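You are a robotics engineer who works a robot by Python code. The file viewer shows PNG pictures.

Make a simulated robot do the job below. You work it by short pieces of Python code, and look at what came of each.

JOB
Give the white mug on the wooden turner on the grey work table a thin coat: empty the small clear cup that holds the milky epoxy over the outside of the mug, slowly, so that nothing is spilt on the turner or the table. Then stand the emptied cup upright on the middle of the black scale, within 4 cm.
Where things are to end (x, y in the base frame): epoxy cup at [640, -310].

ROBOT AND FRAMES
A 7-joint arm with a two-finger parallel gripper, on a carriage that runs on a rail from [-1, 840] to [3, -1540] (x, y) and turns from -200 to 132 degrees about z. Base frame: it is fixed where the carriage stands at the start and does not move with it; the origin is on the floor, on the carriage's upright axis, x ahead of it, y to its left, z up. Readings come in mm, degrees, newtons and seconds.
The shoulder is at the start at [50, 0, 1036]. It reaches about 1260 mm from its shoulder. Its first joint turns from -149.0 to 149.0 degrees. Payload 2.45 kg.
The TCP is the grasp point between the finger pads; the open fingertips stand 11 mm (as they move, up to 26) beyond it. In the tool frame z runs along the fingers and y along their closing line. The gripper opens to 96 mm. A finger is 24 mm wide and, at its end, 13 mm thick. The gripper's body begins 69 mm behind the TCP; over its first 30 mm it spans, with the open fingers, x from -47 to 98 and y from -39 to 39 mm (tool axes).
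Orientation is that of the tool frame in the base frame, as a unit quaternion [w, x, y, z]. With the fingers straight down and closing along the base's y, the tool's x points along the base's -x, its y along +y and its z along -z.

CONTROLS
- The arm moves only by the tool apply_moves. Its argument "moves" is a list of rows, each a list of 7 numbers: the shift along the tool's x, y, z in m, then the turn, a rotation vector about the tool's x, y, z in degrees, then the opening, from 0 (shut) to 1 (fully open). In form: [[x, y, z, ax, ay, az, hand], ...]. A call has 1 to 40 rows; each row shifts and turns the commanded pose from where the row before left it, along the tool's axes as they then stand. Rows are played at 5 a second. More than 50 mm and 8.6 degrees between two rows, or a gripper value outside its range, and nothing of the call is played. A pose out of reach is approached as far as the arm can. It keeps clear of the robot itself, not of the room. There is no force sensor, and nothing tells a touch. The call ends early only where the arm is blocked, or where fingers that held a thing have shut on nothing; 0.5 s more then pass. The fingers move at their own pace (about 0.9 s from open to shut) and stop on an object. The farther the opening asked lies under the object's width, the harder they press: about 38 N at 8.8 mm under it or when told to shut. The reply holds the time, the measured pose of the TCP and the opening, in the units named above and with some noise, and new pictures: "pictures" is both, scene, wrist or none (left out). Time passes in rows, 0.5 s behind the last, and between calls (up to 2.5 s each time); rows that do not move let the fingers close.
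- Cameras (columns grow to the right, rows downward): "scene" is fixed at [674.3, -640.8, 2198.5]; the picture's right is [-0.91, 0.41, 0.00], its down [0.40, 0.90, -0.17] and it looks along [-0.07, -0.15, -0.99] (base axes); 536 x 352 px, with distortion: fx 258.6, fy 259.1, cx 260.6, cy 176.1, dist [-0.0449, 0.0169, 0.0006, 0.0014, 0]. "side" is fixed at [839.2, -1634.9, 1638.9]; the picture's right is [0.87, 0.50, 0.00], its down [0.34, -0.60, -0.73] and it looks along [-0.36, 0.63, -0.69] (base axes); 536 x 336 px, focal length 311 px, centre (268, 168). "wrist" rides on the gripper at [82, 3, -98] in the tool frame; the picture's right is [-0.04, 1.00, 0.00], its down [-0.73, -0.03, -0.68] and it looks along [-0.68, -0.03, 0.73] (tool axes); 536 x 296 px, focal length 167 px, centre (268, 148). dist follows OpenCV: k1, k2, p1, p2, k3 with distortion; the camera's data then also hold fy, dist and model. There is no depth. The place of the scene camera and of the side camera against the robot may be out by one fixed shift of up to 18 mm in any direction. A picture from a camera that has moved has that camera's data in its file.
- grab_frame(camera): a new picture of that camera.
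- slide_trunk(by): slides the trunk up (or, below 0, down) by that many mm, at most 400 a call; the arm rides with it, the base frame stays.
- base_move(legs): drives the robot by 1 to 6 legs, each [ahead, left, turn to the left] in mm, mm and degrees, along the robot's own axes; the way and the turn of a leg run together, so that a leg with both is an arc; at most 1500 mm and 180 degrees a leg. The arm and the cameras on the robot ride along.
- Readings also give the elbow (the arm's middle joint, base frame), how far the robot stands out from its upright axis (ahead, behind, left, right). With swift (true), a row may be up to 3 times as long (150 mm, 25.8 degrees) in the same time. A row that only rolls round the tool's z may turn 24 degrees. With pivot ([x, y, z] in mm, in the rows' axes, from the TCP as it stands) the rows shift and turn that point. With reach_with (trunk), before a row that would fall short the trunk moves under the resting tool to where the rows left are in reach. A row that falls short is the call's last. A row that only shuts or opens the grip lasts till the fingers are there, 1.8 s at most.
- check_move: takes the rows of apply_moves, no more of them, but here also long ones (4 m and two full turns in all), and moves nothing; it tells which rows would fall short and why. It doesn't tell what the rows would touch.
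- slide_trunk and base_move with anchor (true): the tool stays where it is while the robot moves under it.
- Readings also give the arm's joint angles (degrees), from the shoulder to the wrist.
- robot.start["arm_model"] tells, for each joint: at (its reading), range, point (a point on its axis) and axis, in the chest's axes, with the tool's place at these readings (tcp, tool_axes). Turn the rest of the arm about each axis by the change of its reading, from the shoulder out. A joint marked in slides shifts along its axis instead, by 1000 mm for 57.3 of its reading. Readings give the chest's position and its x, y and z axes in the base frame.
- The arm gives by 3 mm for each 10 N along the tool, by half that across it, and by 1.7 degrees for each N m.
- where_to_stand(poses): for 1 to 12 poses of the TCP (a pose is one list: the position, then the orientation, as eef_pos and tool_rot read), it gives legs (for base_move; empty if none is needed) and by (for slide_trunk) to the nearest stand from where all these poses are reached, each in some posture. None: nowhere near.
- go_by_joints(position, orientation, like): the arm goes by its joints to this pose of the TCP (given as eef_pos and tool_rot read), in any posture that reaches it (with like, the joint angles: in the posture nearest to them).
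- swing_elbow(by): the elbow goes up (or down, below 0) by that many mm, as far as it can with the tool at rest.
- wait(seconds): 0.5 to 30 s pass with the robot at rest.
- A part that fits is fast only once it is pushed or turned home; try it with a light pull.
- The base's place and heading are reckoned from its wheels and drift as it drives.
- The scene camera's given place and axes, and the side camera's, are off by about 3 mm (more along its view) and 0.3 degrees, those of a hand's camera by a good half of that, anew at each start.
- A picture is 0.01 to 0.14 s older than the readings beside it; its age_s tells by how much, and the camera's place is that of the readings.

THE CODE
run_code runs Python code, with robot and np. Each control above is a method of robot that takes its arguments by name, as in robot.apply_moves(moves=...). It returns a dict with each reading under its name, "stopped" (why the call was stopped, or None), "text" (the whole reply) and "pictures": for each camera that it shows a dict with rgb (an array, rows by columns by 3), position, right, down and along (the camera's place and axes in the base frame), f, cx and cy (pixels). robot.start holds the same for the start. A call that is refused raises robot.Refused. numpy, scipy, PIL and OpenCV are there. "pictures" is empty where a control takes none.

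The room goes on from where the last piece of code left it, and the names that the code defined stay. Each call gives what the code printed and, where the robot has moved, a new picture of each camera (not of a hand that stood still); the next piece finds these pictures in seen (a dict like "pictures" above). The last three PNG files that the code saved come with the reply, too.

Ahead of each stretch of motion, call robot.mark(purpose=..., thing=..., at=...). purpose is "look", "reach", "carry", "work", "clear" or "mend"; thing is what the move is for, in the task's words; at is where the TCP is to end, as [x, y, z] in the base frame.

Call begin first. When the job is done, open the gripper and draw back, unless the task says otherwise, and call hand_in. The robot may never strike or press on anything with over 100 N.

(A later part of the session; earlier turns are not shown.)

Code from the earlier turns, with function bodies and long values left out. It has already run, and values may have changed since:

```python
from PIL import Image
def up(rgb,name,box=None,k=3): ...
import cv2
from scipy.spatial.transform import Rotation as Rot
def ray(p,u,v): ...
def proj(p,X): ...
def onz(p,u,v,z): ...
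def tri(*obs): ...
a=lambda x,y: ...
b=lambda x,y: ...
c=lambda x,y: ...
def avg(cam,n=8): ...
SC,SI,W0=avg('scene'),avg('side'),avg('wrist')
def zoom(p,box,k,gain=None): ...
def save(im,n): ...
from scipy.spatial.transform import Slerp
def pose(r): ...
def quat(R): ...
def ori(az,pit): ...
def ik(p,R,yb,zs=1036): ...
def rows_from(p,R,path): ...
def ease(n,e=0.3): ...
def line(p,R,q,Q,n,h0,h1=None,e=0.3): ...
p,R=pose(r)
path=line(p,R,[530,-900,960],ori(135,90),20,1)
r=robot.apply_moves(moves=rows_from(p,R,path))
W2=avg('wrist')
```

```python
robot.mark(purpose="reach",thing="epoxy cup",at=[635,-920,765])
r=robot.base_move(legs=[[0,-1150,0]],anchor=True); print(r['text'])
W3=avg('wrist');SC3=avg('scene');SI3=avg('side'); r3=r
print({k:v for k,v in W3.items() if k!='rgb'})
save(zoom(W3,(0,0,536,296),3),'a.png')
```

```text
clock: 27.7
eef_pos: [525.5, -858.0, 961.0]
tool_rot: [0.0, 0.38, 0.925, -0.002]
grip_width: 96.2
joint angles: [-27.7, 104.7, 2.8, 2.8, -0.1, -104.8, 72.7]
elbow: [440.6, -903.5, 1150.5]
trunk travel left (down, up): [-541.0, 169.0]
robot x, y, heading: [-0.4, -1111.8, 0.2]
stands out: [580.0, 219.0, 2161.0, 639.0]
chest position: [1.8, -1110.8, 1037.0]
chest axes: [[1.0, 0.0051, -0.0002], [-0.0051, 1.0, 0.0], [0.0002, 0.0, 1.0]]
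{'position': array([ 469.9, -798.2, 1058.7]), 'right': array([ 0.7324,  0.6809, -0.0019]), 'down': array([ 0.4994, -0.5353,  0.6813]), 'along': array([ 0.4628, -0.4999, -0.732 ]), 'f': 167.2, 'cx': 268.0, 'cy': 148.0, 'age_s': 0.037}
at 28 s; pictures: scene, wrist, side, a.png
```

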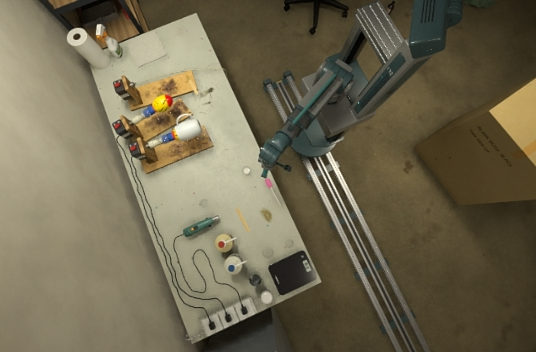

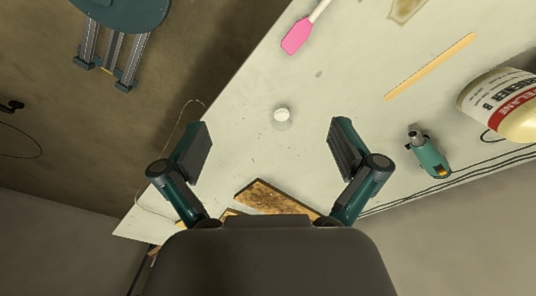

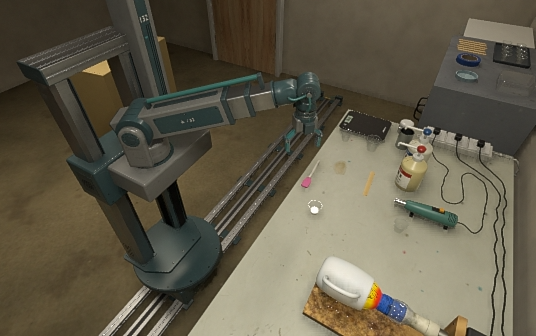

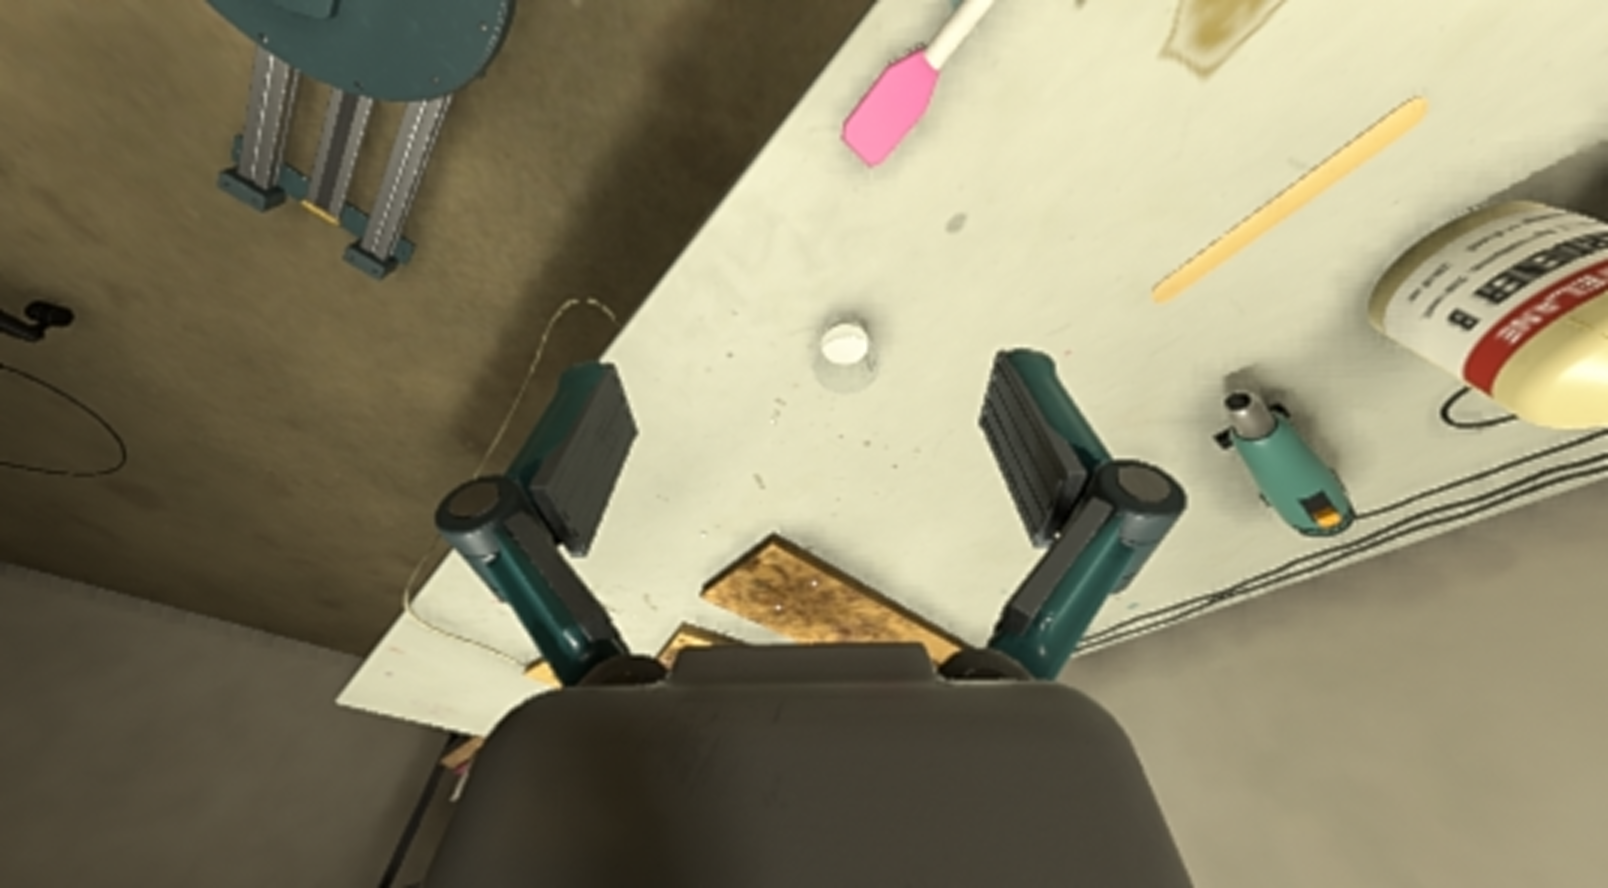

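```python
from scipy.optimize import least_squares
CAM={'SC':SC,'SI':SI,'W0':W0,'W2':W2,'W3':W3}
A=lambda x,y:('SC',60+x/4,y/4); B=lambda x,y:('SI',236+x/5,90+y/5)
Wn=lambda n,x,y:('W%d'%n,x/3,y/3)
F={ # name:(height over table or None, obs)
'grey':(0,[A(781,748),B(437,512),Wn(2,1014,167),Wn(3,956,222)]),
'st1':(1,[A(709,832),B(646,529),Wn(2,1220,253),Wn(3,1155,300),Wn(0,897,546)]),
'st2':(1,[A(756,926),B(684,406),Wn(2,1536,20),Wn(3,1424,100),Wn(0,970,542)]),
'bc1':(None,[A(614,582),Wn(2,800,524),Wn(3,773,541),Wn(0,713,547)]),
'bc2':(None,[A(575,501),B(335,1110),Wn(2,727,582),Wn(3,702,596),Wn(0,646,550)]),
'tc1':(0,[A(546,52),Wn(2,344,696),Wn(3,336,703),Wn(0,208,470)]),
'tc2':(0,[A(1045,1128),B(562,97),Wn(0,1236,450)]),
'pink':(0,[B(616,581),Wn(2,1123,314),Wn(3,1067,352)]),
'red':(0,[A(536,773),B(841,811)]),
'teal':(0,[A(386,829),B(1219,993),Wn(3,1132,605),Wn(2,1154,586)]),
'teal2':(0,[A(830,902),B(566,357)]),
'ep':(None,[('SC',232+(804-540)/18,156+268/18),('SI',300+263/18,193+302/18),Wn(2,888,306),Wn(3,845,347),('W0',256+(1357-1080)/18,156+255/18)]),
'pump':(None,[A(645,977),B(928,295)]),
'disp':(None,[('SC',250+(1368-800)/10,228+380/10),('SI',330+188/10,100+192/10)]),
'spat':(None,[B(340,484),Wn(2,914,82),Wn(3,858,151),A(830,716)]),
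}
def adj(n,x):
    p=dict(CAM[n]); M=np.stack([p['right'],p['down'],p['along']],1); U,_,V=np.linalg.svd(M); M=U@V; o=np.array(p['position'],float)
    if n=='SC': o=o+x[0:3]+x[3:6]; M=M@Rot.from_rotvec(np.radians(x[6:9])).as_matrix()
    elif n=='SI': o=o+x[0:3]+x[9:12]; M=M@Rot.from_rotvec(np.radians(x[12:15])).as_matrix()
    else: o=o+M@x[15:18]; M=M@Rot.from_rotvec(np.radians(x[18:21])).as_matrix()
    if n in('SC','SI','W0','W2'): # into the present odometry frame
        Z=Rot.from_euler('z',x[23],degrees=True).as_matrix(); c0=np.array([0,-1111,0]); o=Z@(o-c0)+c0+[x[21],x[22],0]; M=Z@M
    p['position']=o;p['right'],p['down'],p['along']=M.T; return p
sig=np.array([9]*3+[3]*3+[.3]*3+[3]*3+[.3]*3+[1.5]*3+[.2]*3+[4,10,.3])
def BA():
    names=list(F)
    X0=[tri(*[(CAM[n],u,v) for n,u,v in F[k][1]])[0] for k in names]
    def res(x):
        C={n:adj(n,x) for n in CAM}; out=list(x[:24]/sig)
        for i,k in enumerate(names):
            X=x[25+3*i:28+3*i]
            if F[k][0] is not None: out.append((X[2]-x[24]-F[k][0])/.5)
            for n,u,v in F[k][1]: out+=list((proj(C[n],X)[0]-[u,v])/.4)
        return np.array(out)
    S=least_squares(res,np.r_[np.zeros(24),730,np.ravel(X0)],loss='soft_l1')
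    cov=np.linalg.inv(S.jac.T@S.jac); sd=np.sqrt(np.diag(cov))
    print('rms',np.sqrt(np.mean(S.fun**2)),'max',abs(S.fun).max()); print(S.x[:25].round(2)); print('table sd',sd[24])
    for i,k in enumerate(names): print(k,S.x[25+3*i:28+3*i].round(1),sd[25+3*i:28+3*i].round(1))
    return S.x
xb=BA()
save(np.hstack([zoom(W2,(276,85,316,125),18,2),zoom(W3,(262,98,302,138),18,2)]),'a.png')
```

```text
rms 1.1806506938780261 max 11.931451068549848
[-9.7000e-01  4.0300e+00 -7.0100e+00 -5.2000e-01  1.4000e-01 -4.9000e-01
 -2.0000e-02  2.7000e-01  1.7000e-01  4.1000e-01  2.7000e-01 -1.3000e-01
  1.5000e-01  1.0000e-02  1.1000e-01 -5.9000e-01  9.0000e-02 -1.3000e-01
 -8.0000e-02 -3.0000e-02 -0.0000e+00  6.7000e-01 -1.7300e+00  6.0000e-02
  7.3006e+02]
table sd 2.5473030962240175
grey [ 617.6 -817.4  730.1] [1.7 1.6 2.6]
st1 [ 762.9 -753.4  731. ] [2.3 1.8 2.6]
st2 [ 749.9 -605.5  731.1] [2.4 2.3 2.6]
bc1 [  739.6 -1138.3   744.7] [2.5 2.9 3.6]
bc2 [  746.6 -1276.2   746.3] [2.  2.2 2.7]
tc1 [  501.1 -2024.3   730.1] [2.6 3.9 2.6]
tc2 [ 503.5 -201.7  730. ] [3.1 3.5 2.6]
pink [ 760.  -816.2  730.1] [2.2 1.7 2.6]
red [ 949.6 -930.   730. ] [2.8 2.4 2.6]
teal [1172.8 -944.   730. ] [3.7 2.4 2.6]
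teal2 [ 644.  -594.4  730.1] [2.5 2.7 2.6]
ep [ 625.5 -923.7  742.8] [1.7 1.6 2.8]
pump [ 887.1 -610.7  913.1] [3.  2.9 3.3]
disp [ 540.7 -312.7  745.9] [3.  4.1 4.7]
spat [ 540.9 -831.7  735.5] [1.6 1.5 3.4]
at 28 s; pictures: a.png
```

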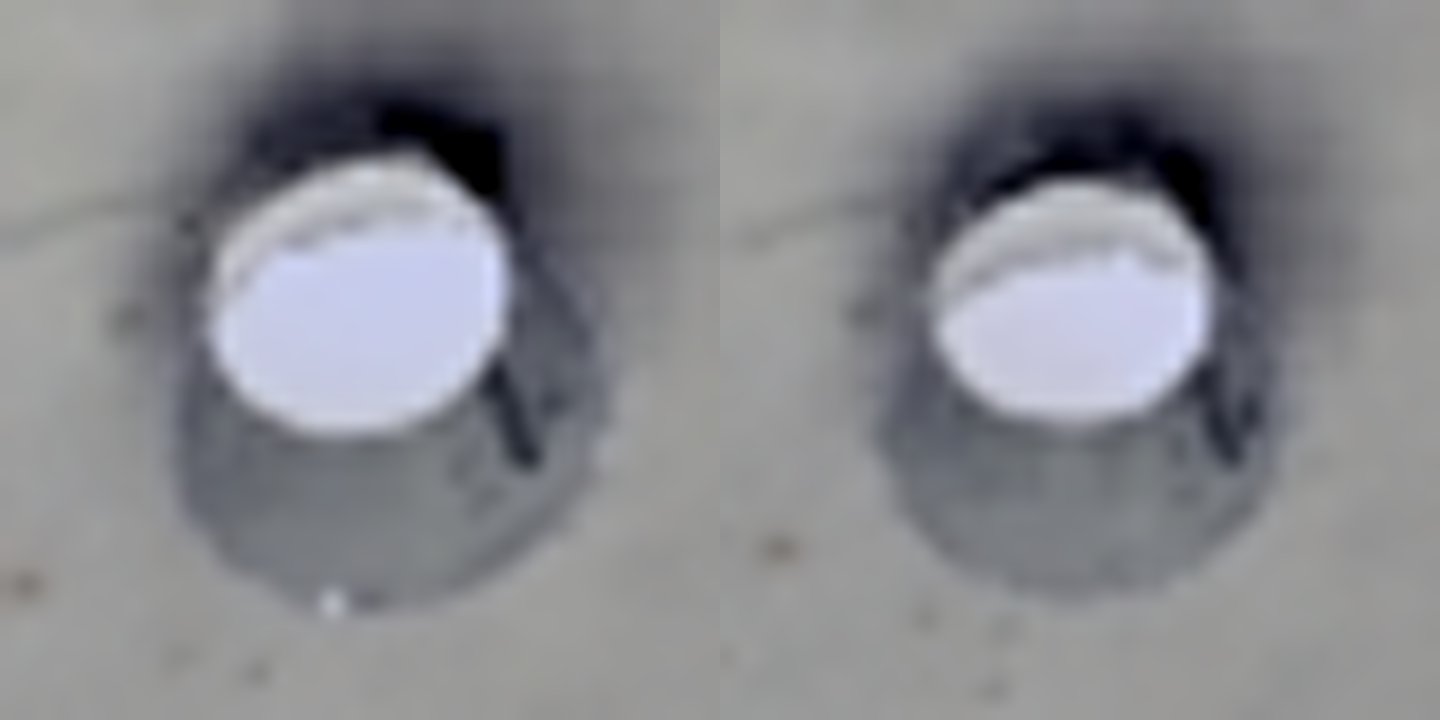

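```python
np.set_printoptions(suppress=True)
rim=[('SI',300+x/18,193+y/18) for x,y in [(150,190),(180,160),(215,133),(268,132),(340,152),(385,200),(403,232),(380,280),(152,222),(170,250)]]
rim+=[('W2',276+x/18,85+y/18) for x,y in [(175,470),(215,555),(332,607),(450,598),(560,515),(607,400),(570,300),(400,208),(290,243)]]
rim+=[('W3',262+(x-720)/18,98+y/18) for x,y in [(875,440),(930,550),(1070,602),(1200,565),(1280,430),(1090,250),(980,275)]]
def fitcirc(obs,x0):
    C={n:adj(n,xb) for n in CAM}
    S=least_squares(lambda x:[np.linalg.norm(onz(C[n],u,v,x[2])[:2]-x[:2])-x[3] for n,u,v in obs],x0)
    print(S.x.round(1),S.fun.round(1)); return S.x
cr=fitcirc(rim,[625,-924,772,25])
Rg=ori(90,40); G=np.array([625.5,-923.7,762.])
pre=G-65*Rg.as_matrix()[:,2]
p,R=pose(r)
# curved path: stay high while passing over the cup, come in along the fingers
n=18; ts=ease(n); c1=pre-70*Rg.as_matrix()[:,2]+[0,0,20]; sl=Slerp([0,1],Rot.concatenate([R,Rg]))
path=[((1-t)**2*p+2*t*(1-t)*c1+t*t*pre,sl(min(t,1)),1-0.25*min(t,1)) for t in ts]
for q,Q,h in path[::3]: print(q.round(0),ik(q,Q,-1111))
ck=robot.check_move(moves=rows_from(p,R,path))['text'];print(ck)
if 'every row' in ck and abs(cr[2]-772)<12:
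    robot.mark(purpose="reach",thing="epoxy cup",at=G.tolist())
    r=robot.apply_moves(moves=rows_from(p,R,path)); print(r['text'],pre)
    W4=avg('wrist');SC4=avg('scene');SI4=avg('side'); r4=r; CAM['W4']=W4
    save(zoom(W4,(0,0,536,296),3),'a.png')
```

```text
[ 625.3 -924.1  767.9   24. ] [ 1.1 -0.6  1.  -0.4 -0.  -0.2  1.8  0.6  0.1 -1.6 -0.7  0.2  0.   0.6
 -0.2 -0.4 -1.4  0.5  0.1  0.  -0.2  0.1 -0.1 -1.3  0.5  0.7]
[ 527. -860.  960.] [ -27.6  104.6  557.2    0.2 -104.7   72.7]
[ 548. -895.  940.] [ -21.2  102.4  555.3    6.  -102.4   72.1]
[ 582. -948.  901.] [-10.4  97.3 563.5  17.5 -98.6  72.1]
[ 608. -979.  863.] [ -2.7  91.6 577.6  29.2 -95.1  74.2]
[ 622. -986.  829.] [  1.6  85.6 585.5  40.9 -90.8  77.9]
[ 625. -976.  808.] [  2.8  81.6 584.5  48.6 -87.1  80.6]
every row is in reach
clock: 31.8
eef_pos: [626.5, -973.5, 804.3]
tool_rot: [-0.299, 0.643, 0.639, 0.3]
grip_width: 72.2
joint angles: [3.3, 80.9, 3.5, 3.5, 50.2, -86.4, 81.3]
elbow: [528.2, -1135.2, 959.4]
joints allow a turn about the tool's z of: [90.0, -250.0]
trunk travel left (down, up): [-541.0, 169.0]
robot x, y, heading: [-0.4, -1111.9, 0.2]
stands out: [683.0, 219.0, 2161.0, 639.0]
chest position: [1.6, -1110.9, 1037.0]
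chest axes: [[1.0, 0.0051, 0.0], [-0.0051, 1.0, 0.0], [0.0, 0.0, 1.0]] [ 625.5        -973.4928888   803.78119463]
at 32 s; pictures: scene, wrist, side, a.png
```

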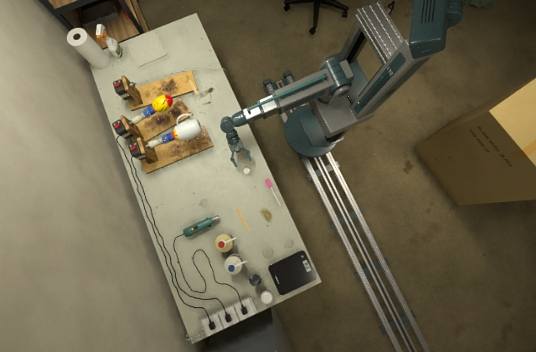

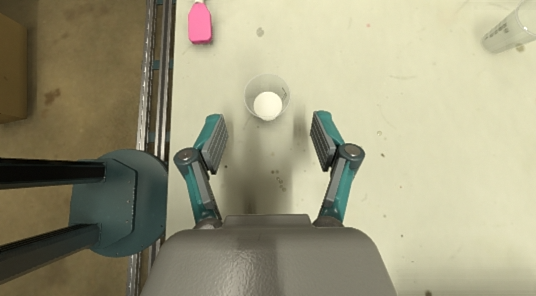

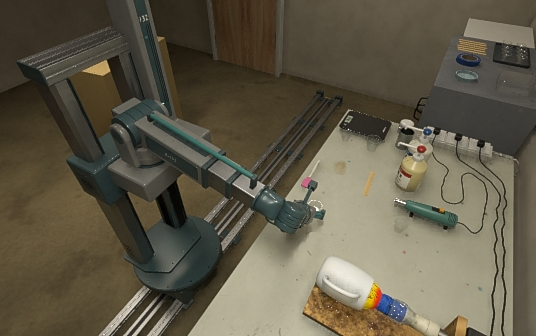

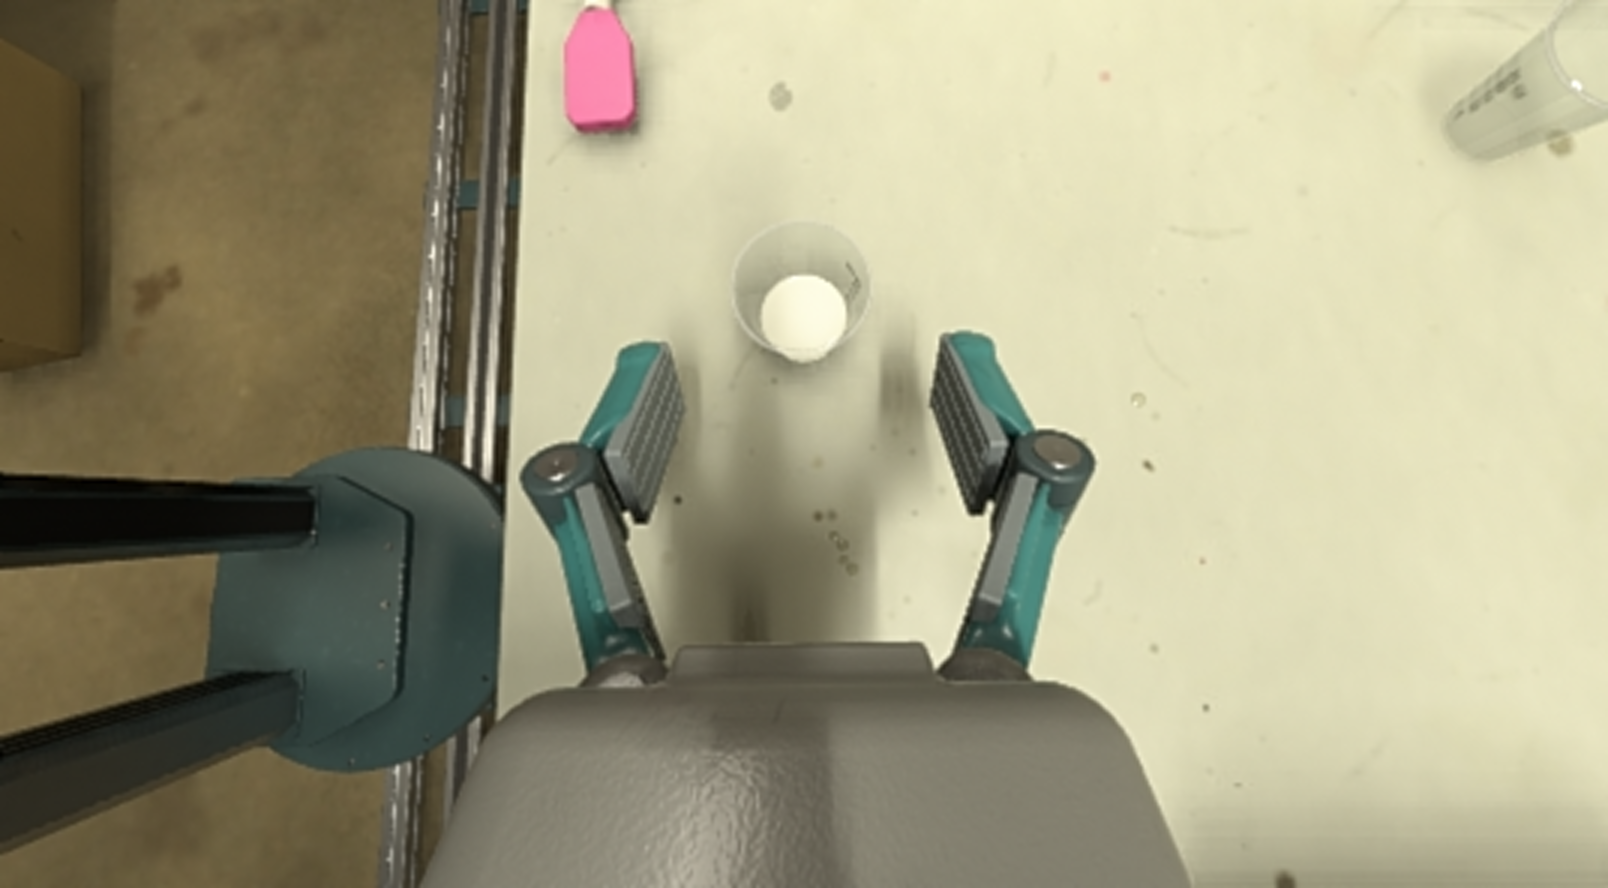

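```python
F['grey'][1].append(Wn(4,781,96)); F['pink'][1].append(Wn(4,1105,77)); F['ep'][1].append(Wn(4,803.5,316))
F['st2'][1].pop(); F['st1'][1].pop()
F['dot']=(0,[Wn(2,764.5,318),Wn(3,730,354.5),Wn(4,677.5,499.5)])
F['dot2']=(0,[Wn(2,903.5,416),Wn(3,867,443)])
del F['dot2']
F['olive']=(0,[B(855,725),Wn(4,1560,144)])
xb=BA()
save(zoom(W4,(232,64,302,134),14,2),'a.png')
save(zoom(W4,(168,100,378,190),7),'b.png')
```

```text
rms 1.1316421559436523 max 11.745590501842713
[ -1.25   6.4   -6.27  -0.6    0.23  -0.27   0.03   0.28   0.1    0.46
   0.36  -0.31   0.17  -0.04   0.07  -0.01  -0.39  -2.53  -0.11   0.01
  -0.05   0.6   -1.46   0.05 732.02]
table sd 1.2181473982696402
grey [ 616.8 -815.3  732.1] [1.4 1.  1.2]
st1 [ 761.6 -751.3  733. ] [1.9 1.1 1.3]
st2 [ 748.4 -603.7  733.1] [2.  1.5 1.3]
bc1 [  739.  -1136.2   746.4] [2.4 2.5 2.9]
bc2 [  745.9 -1273.8   748.3] [1.8 1.7 1.9]
tc1 [  501.4 -2023.    732. ] [2.7 3.5 1.3]
tc2 [ 501.6 -200.2  732. ] [2.7 3.  1.3]
pink [ 758.6 -814.1  732.1] [1.7 1.  1.2]
red [ 948.2 -927.8  732. ] [2.4 1.8 1.3]
teal [1171.2 -941.5  731.9] [3.1 1.8 1.3]
teal2 [ 642.6 -592.7  732. ] [2.2 2.3 1.3]
ep [ 624.4 -921.9  744.5] [1.3 0.9 1.4]
pump [ 885.6 -608.6  914.6] [2.5 2.5 2.9]
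disp [ 539.2 -311.2  747.9] [2.7 3.7 4. ]
spat [ 540.  -829.8  737.5] [1.4 1.  2.6]
dot [ 571.4 -991.7  732.1] [1.2 0.9 1.3]
olive [ 940.6 -855.6  731.9] [2.5 1.2 1.3]
at 32 s; pictures: a.png, b.png
```

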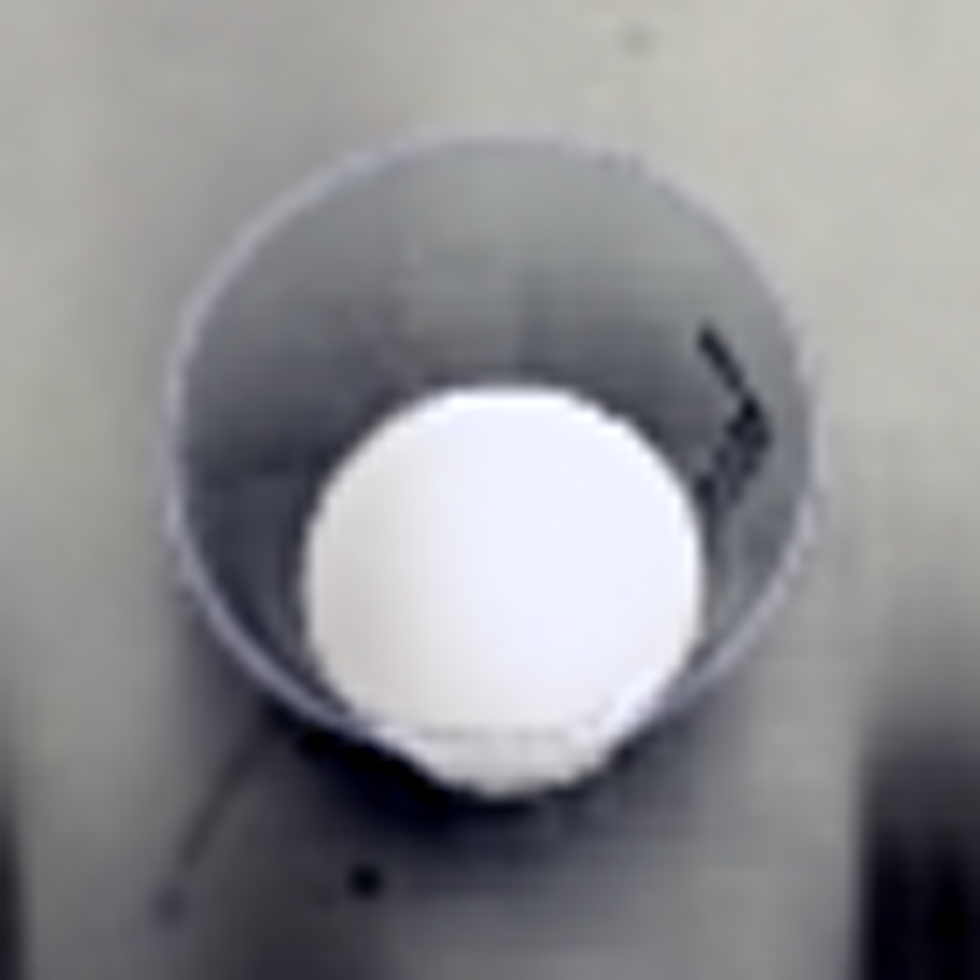

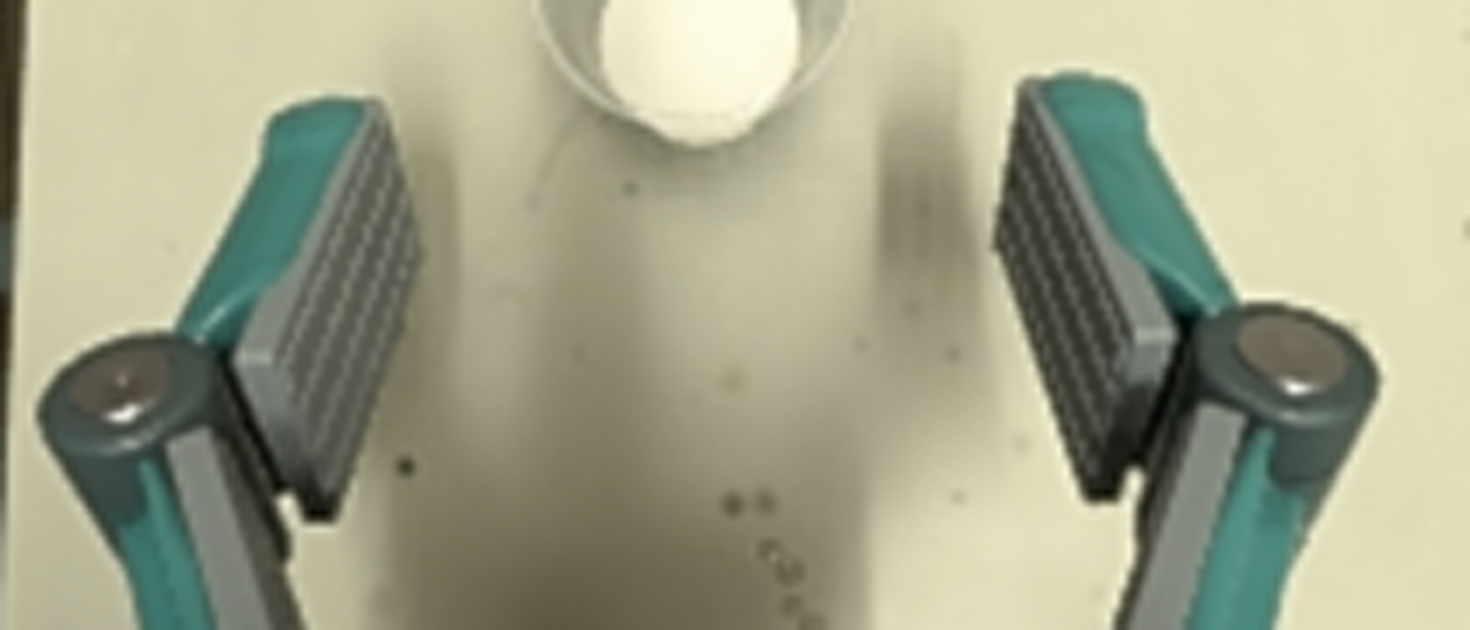

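```python
rim4=[('W4',232+x/14,64+y/14) for x,y in [(490,132),(350,168),(240,250),(180,380),(178,520),(230,645),(320,715),(490,750),(660,705),(760,610),(818,450),(790,310),(700,195),(600,148)]]
cr=fitcirc(rim+rim4*3,[625,-924,772,25])
C4=adj('W4',xb)
liq=[(505,385),(303,580),(703,570),(365,435),(650,440)]
for z in (742,744,746):
    L=np.array([onz(C4,232+x/14,64+y/14,z) for x,y in liq]); S=least_squares(lambda x:np.linalg.norm(L[:,:2]-x[:2],axis=1)-x[2],[625,-922,15]); print(z,S.x.round(1))
print('bottom edge',onz(C4,232+505/14,64+797/14,733))
p,R=pose(r)
def tool_on_y(cam,u,v,y,p,R):
    o,d=ray(cam,u,v); o=R.inv().apply(o-p); d=R.inv().apply(d); return o+d*(y-o[1])/d[1]
for cam in (W4,C4):
  for sgn,pts in ((-1,[(382,102),(422,255),(335,515),(272,362)]),(1,[(1020,82),(994,240),(1088,497),(1140,338)])):
    print([tool_on_y(cam,168+x/7,100+y/7,sgn*36.1,p,R).round(1).tolist() for x,y in pts])
print('cup rim centre in tool',R.inv().apply(cr[:3]-p))
```

```text
[ 624.3 -921.7  770.2   23.8] [ 1.3 -0.8  0.5 -1.2 -0.8 -0.7  1.6  0.9  0.6 -0.9 -0.3  0.5  0.2  0.7
 -0.3 -0.5 -1.5  0.6  0.2  0.3  0.1  0.3 -0.1 -1.4  0.4  0.8  0.2 -0.
  0.1 -0.4 -0.3  0.4  0.1 -0.5 -0.3 -0.4  0.   0.2  0.5  0.2  0.2 -0.
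  0.1 -0.4 -0.3  0.4  0.1 -0.5 -0.3 -0.4  0.   0.2  0.5  0.2  0.2 -0.
  0.1 -0.4 -0.3  0.4  0.1 -0.5 -0.3 -0.4  0.   0.2  0.5  0.2]
742 [ 624.3 -920.5   17.1]
744 [ 624.4 -921.3   16.9]
746 [ 624.4 -922.1   16.7]
bottom edge [ 623.76976581 -937.42160898  733.        ]
[[14.7, -36.1, 13.6], [-7.1, -36.1, 13.8], [-3.9, -36.1, -29.1], [16.4, -36.1, -29.5]]
[[9.5, 36.1, 22.0], [-13.8, 36.1, 21.9], [-9.1, 36.1, -24.9], [13.2, 36.1, -26.0]]
[[16.3, -36.1, 12.0], [-5.5, -36.1, 12.3], [-2.3, -36.1, -30.7], [18.1, -36.1, -31.0]]
[[11.4, 36.1, 20.0], [-11.8, 36.1, 19.9], [-7.0, 36.1, -26.9], [15.2, 36.1, -27.9]]
cup rim centre in tool [ 7.11720417 -2.4385697  61.62351469]
at 32 s; pictures: none, as the robot has not moved
```

```python
G=np.array([625.3,-922.5,762.]); HG=44.5/96.2
p,R=pose(r)
path=line(p,R,G,Rg,7,0.75,0.66)
path+=[(G,Rg,0.58),(G,Rg,HG),(G,Rg,HG)]
robot.mark(purpose="reach",thing="epoxy cup",at=G.tolist())
r=robot.apply_moves(moves=rows_from(p,R,path)); print(r['text'])
W5=avg('wrist');SI5=avg('side'); r5=r; CAM['W5']=W5
save(zoom(W5,(168,80,378,220),7),'a.png')
save(zoom(SI5,(280,175,350,245),12),'b.png')
```

```text
clock: 34.6
eef_pos: [625.3, -922.6, 760.1]
tool_rot: [-0.299, 0.639, 0.643, 0.3]
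grip_width: 44.3
joint angles: [-1.9, 76.7, 3.8, 3.8, 51.1, -80.0, 80.8]
elbow: [531.1, -1090.0, 923.9]
joints allow a turn about the tool's z of: [90.0, -250.0]
trunk travel left (down, up): [-541.0, 169.0]
robot x, y, heading: [-0.4, -1111.9, 0.2]
stands out: [668.0, 218.0, 2161.0, 639.0]
chest position: [1.6, -1110.9, 1037.0]
chest axes: [[1.0, 0.0051, 0.0], [-0.0051, 1.0, 0.0], [0.0, 0.0, 1.0]]
at 35 s; pictures: scene, wrist, side, a.png, b.png
```

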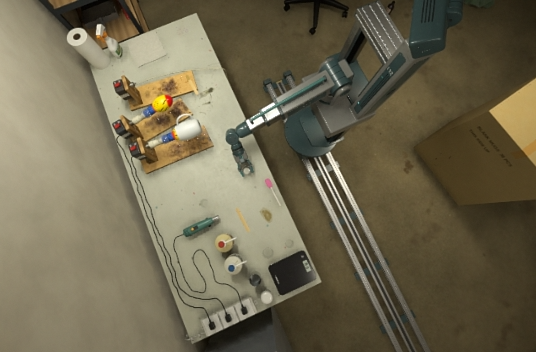

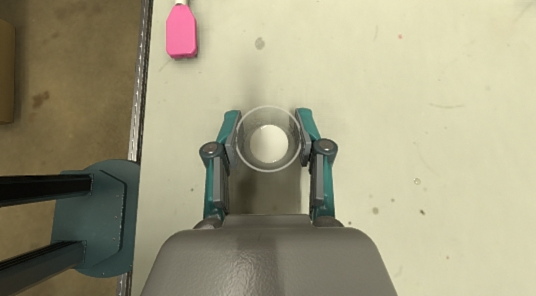

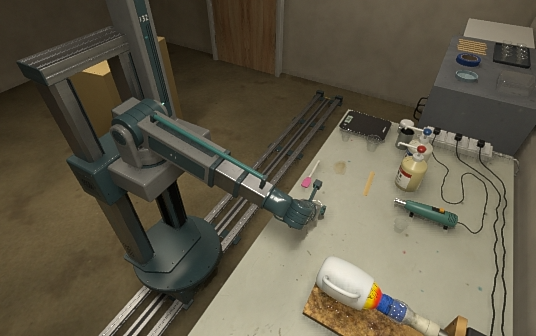

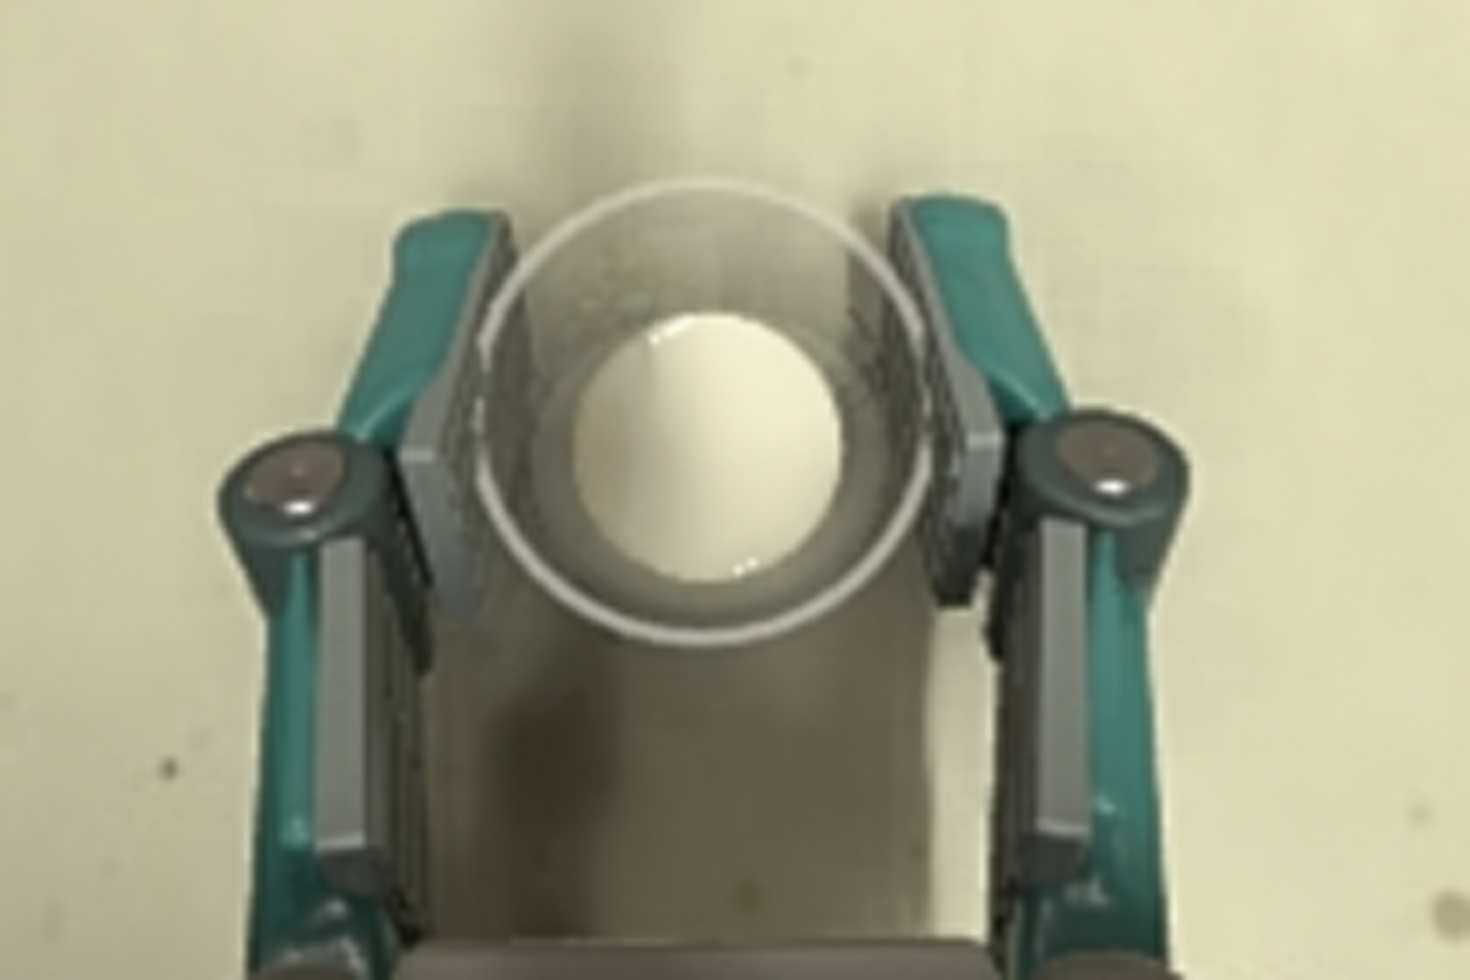

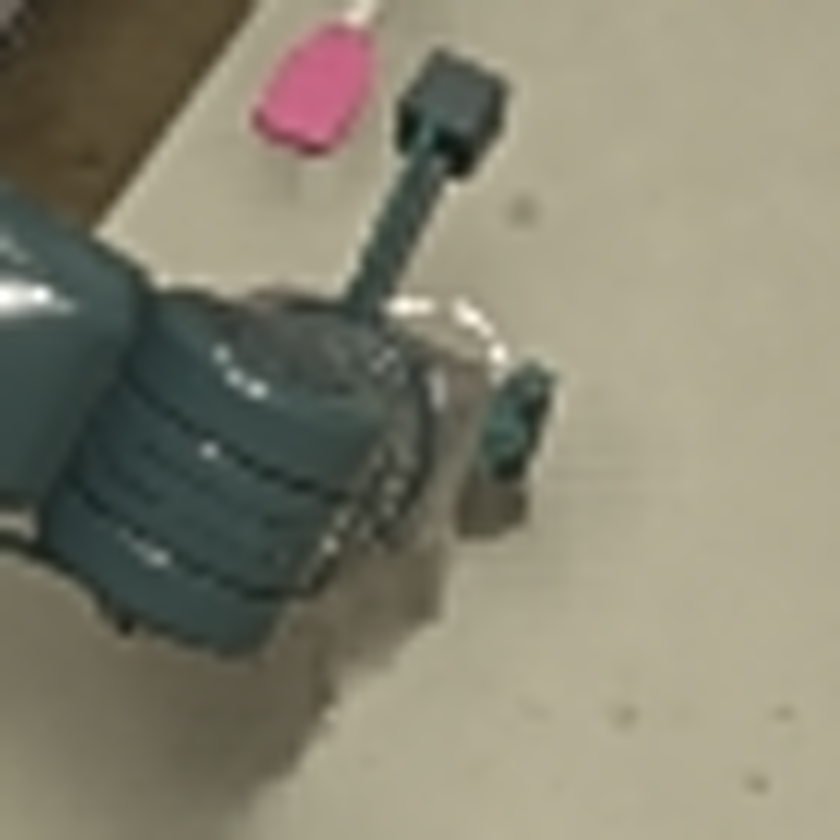

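```python
HG=41.0/96.2
r=robot.apply_moves(moves=[[0,0,0,0,0,0,HG]]); print(r['text'])
W6=avg('wrist'); r6=r; CAM['W6']=W6
save(zoom(W6,(168,80,378,220),7),'a.png')
```

```text
clock: 35.4
eef_pos: [625.3, -922.7, 760.2]
tool_rot: [-0.299, 0.639, 0.643, 0.3]
grip_width: 43.7
joint angles: [-1.9, 76.7, 3.8, 3.8, 51.1, -80.0, 80.8]
elbow: [531.1, -1090.0, 923.9]
joints allow a turn about the tool's z of: [90.0, -250.0]
trunk travel left (down, up): [-541.0, 169.0]
robot x, y, heading: [-0.4, -1111.9, 0.2]
stands out: [667.0, 219.0, 2161.0, 639.0]
chest position: [1.5, -1110.9, 1037.0]
chest axes: [[1.0, 0.0051, 0.0], [-0.0051, 1.0, 0.0], [0.0, 0.0, 1.0]]
at 35 s; pictures: scene, wrist, side, a.png
```

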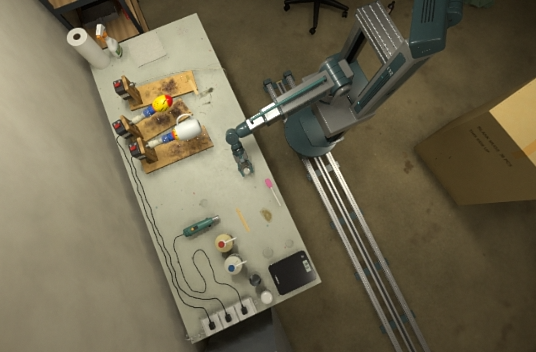

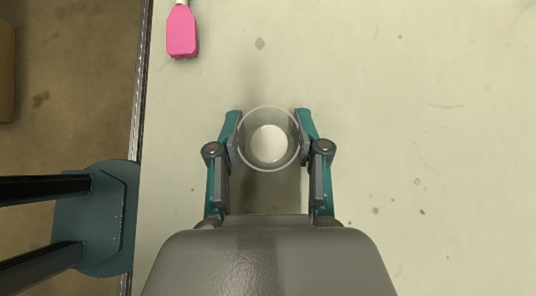

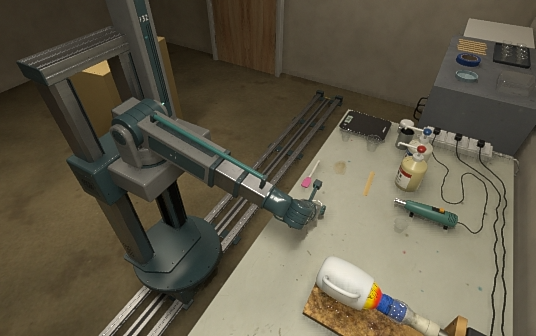

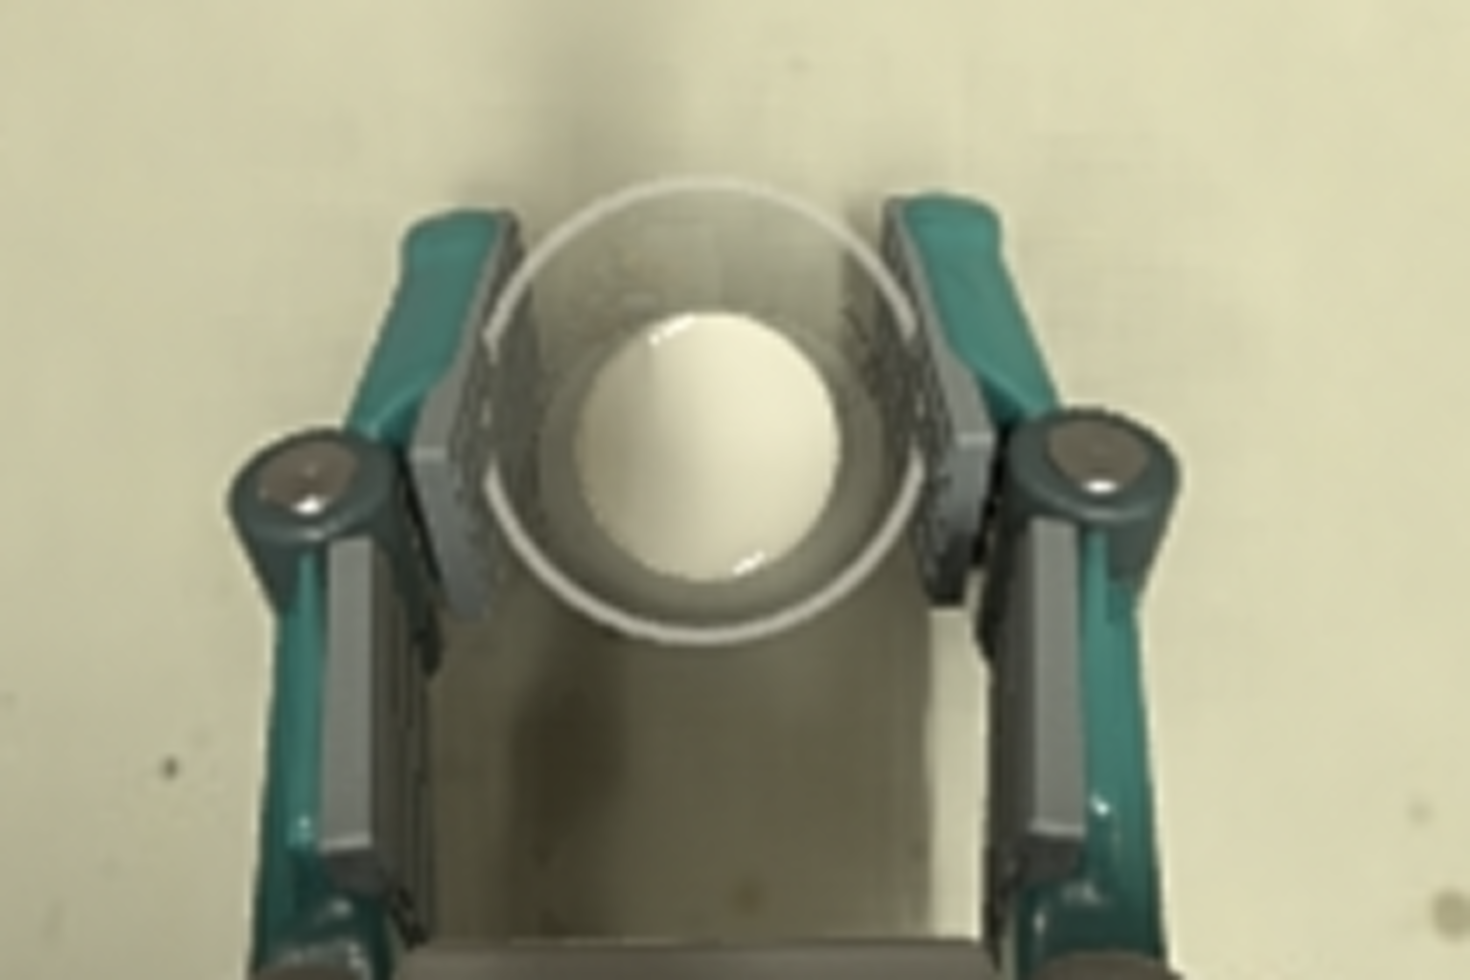

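```python
save(zoom(SI,(305,245,405,325),14),'a.png')
save(zoom(SC,(160,105,210,150),24),'b.png')
save(zoom(W0,(200,190,240,230),20),'c.png')
```

```text
at 35 s; pictures: a.png, b.png, c.png
```

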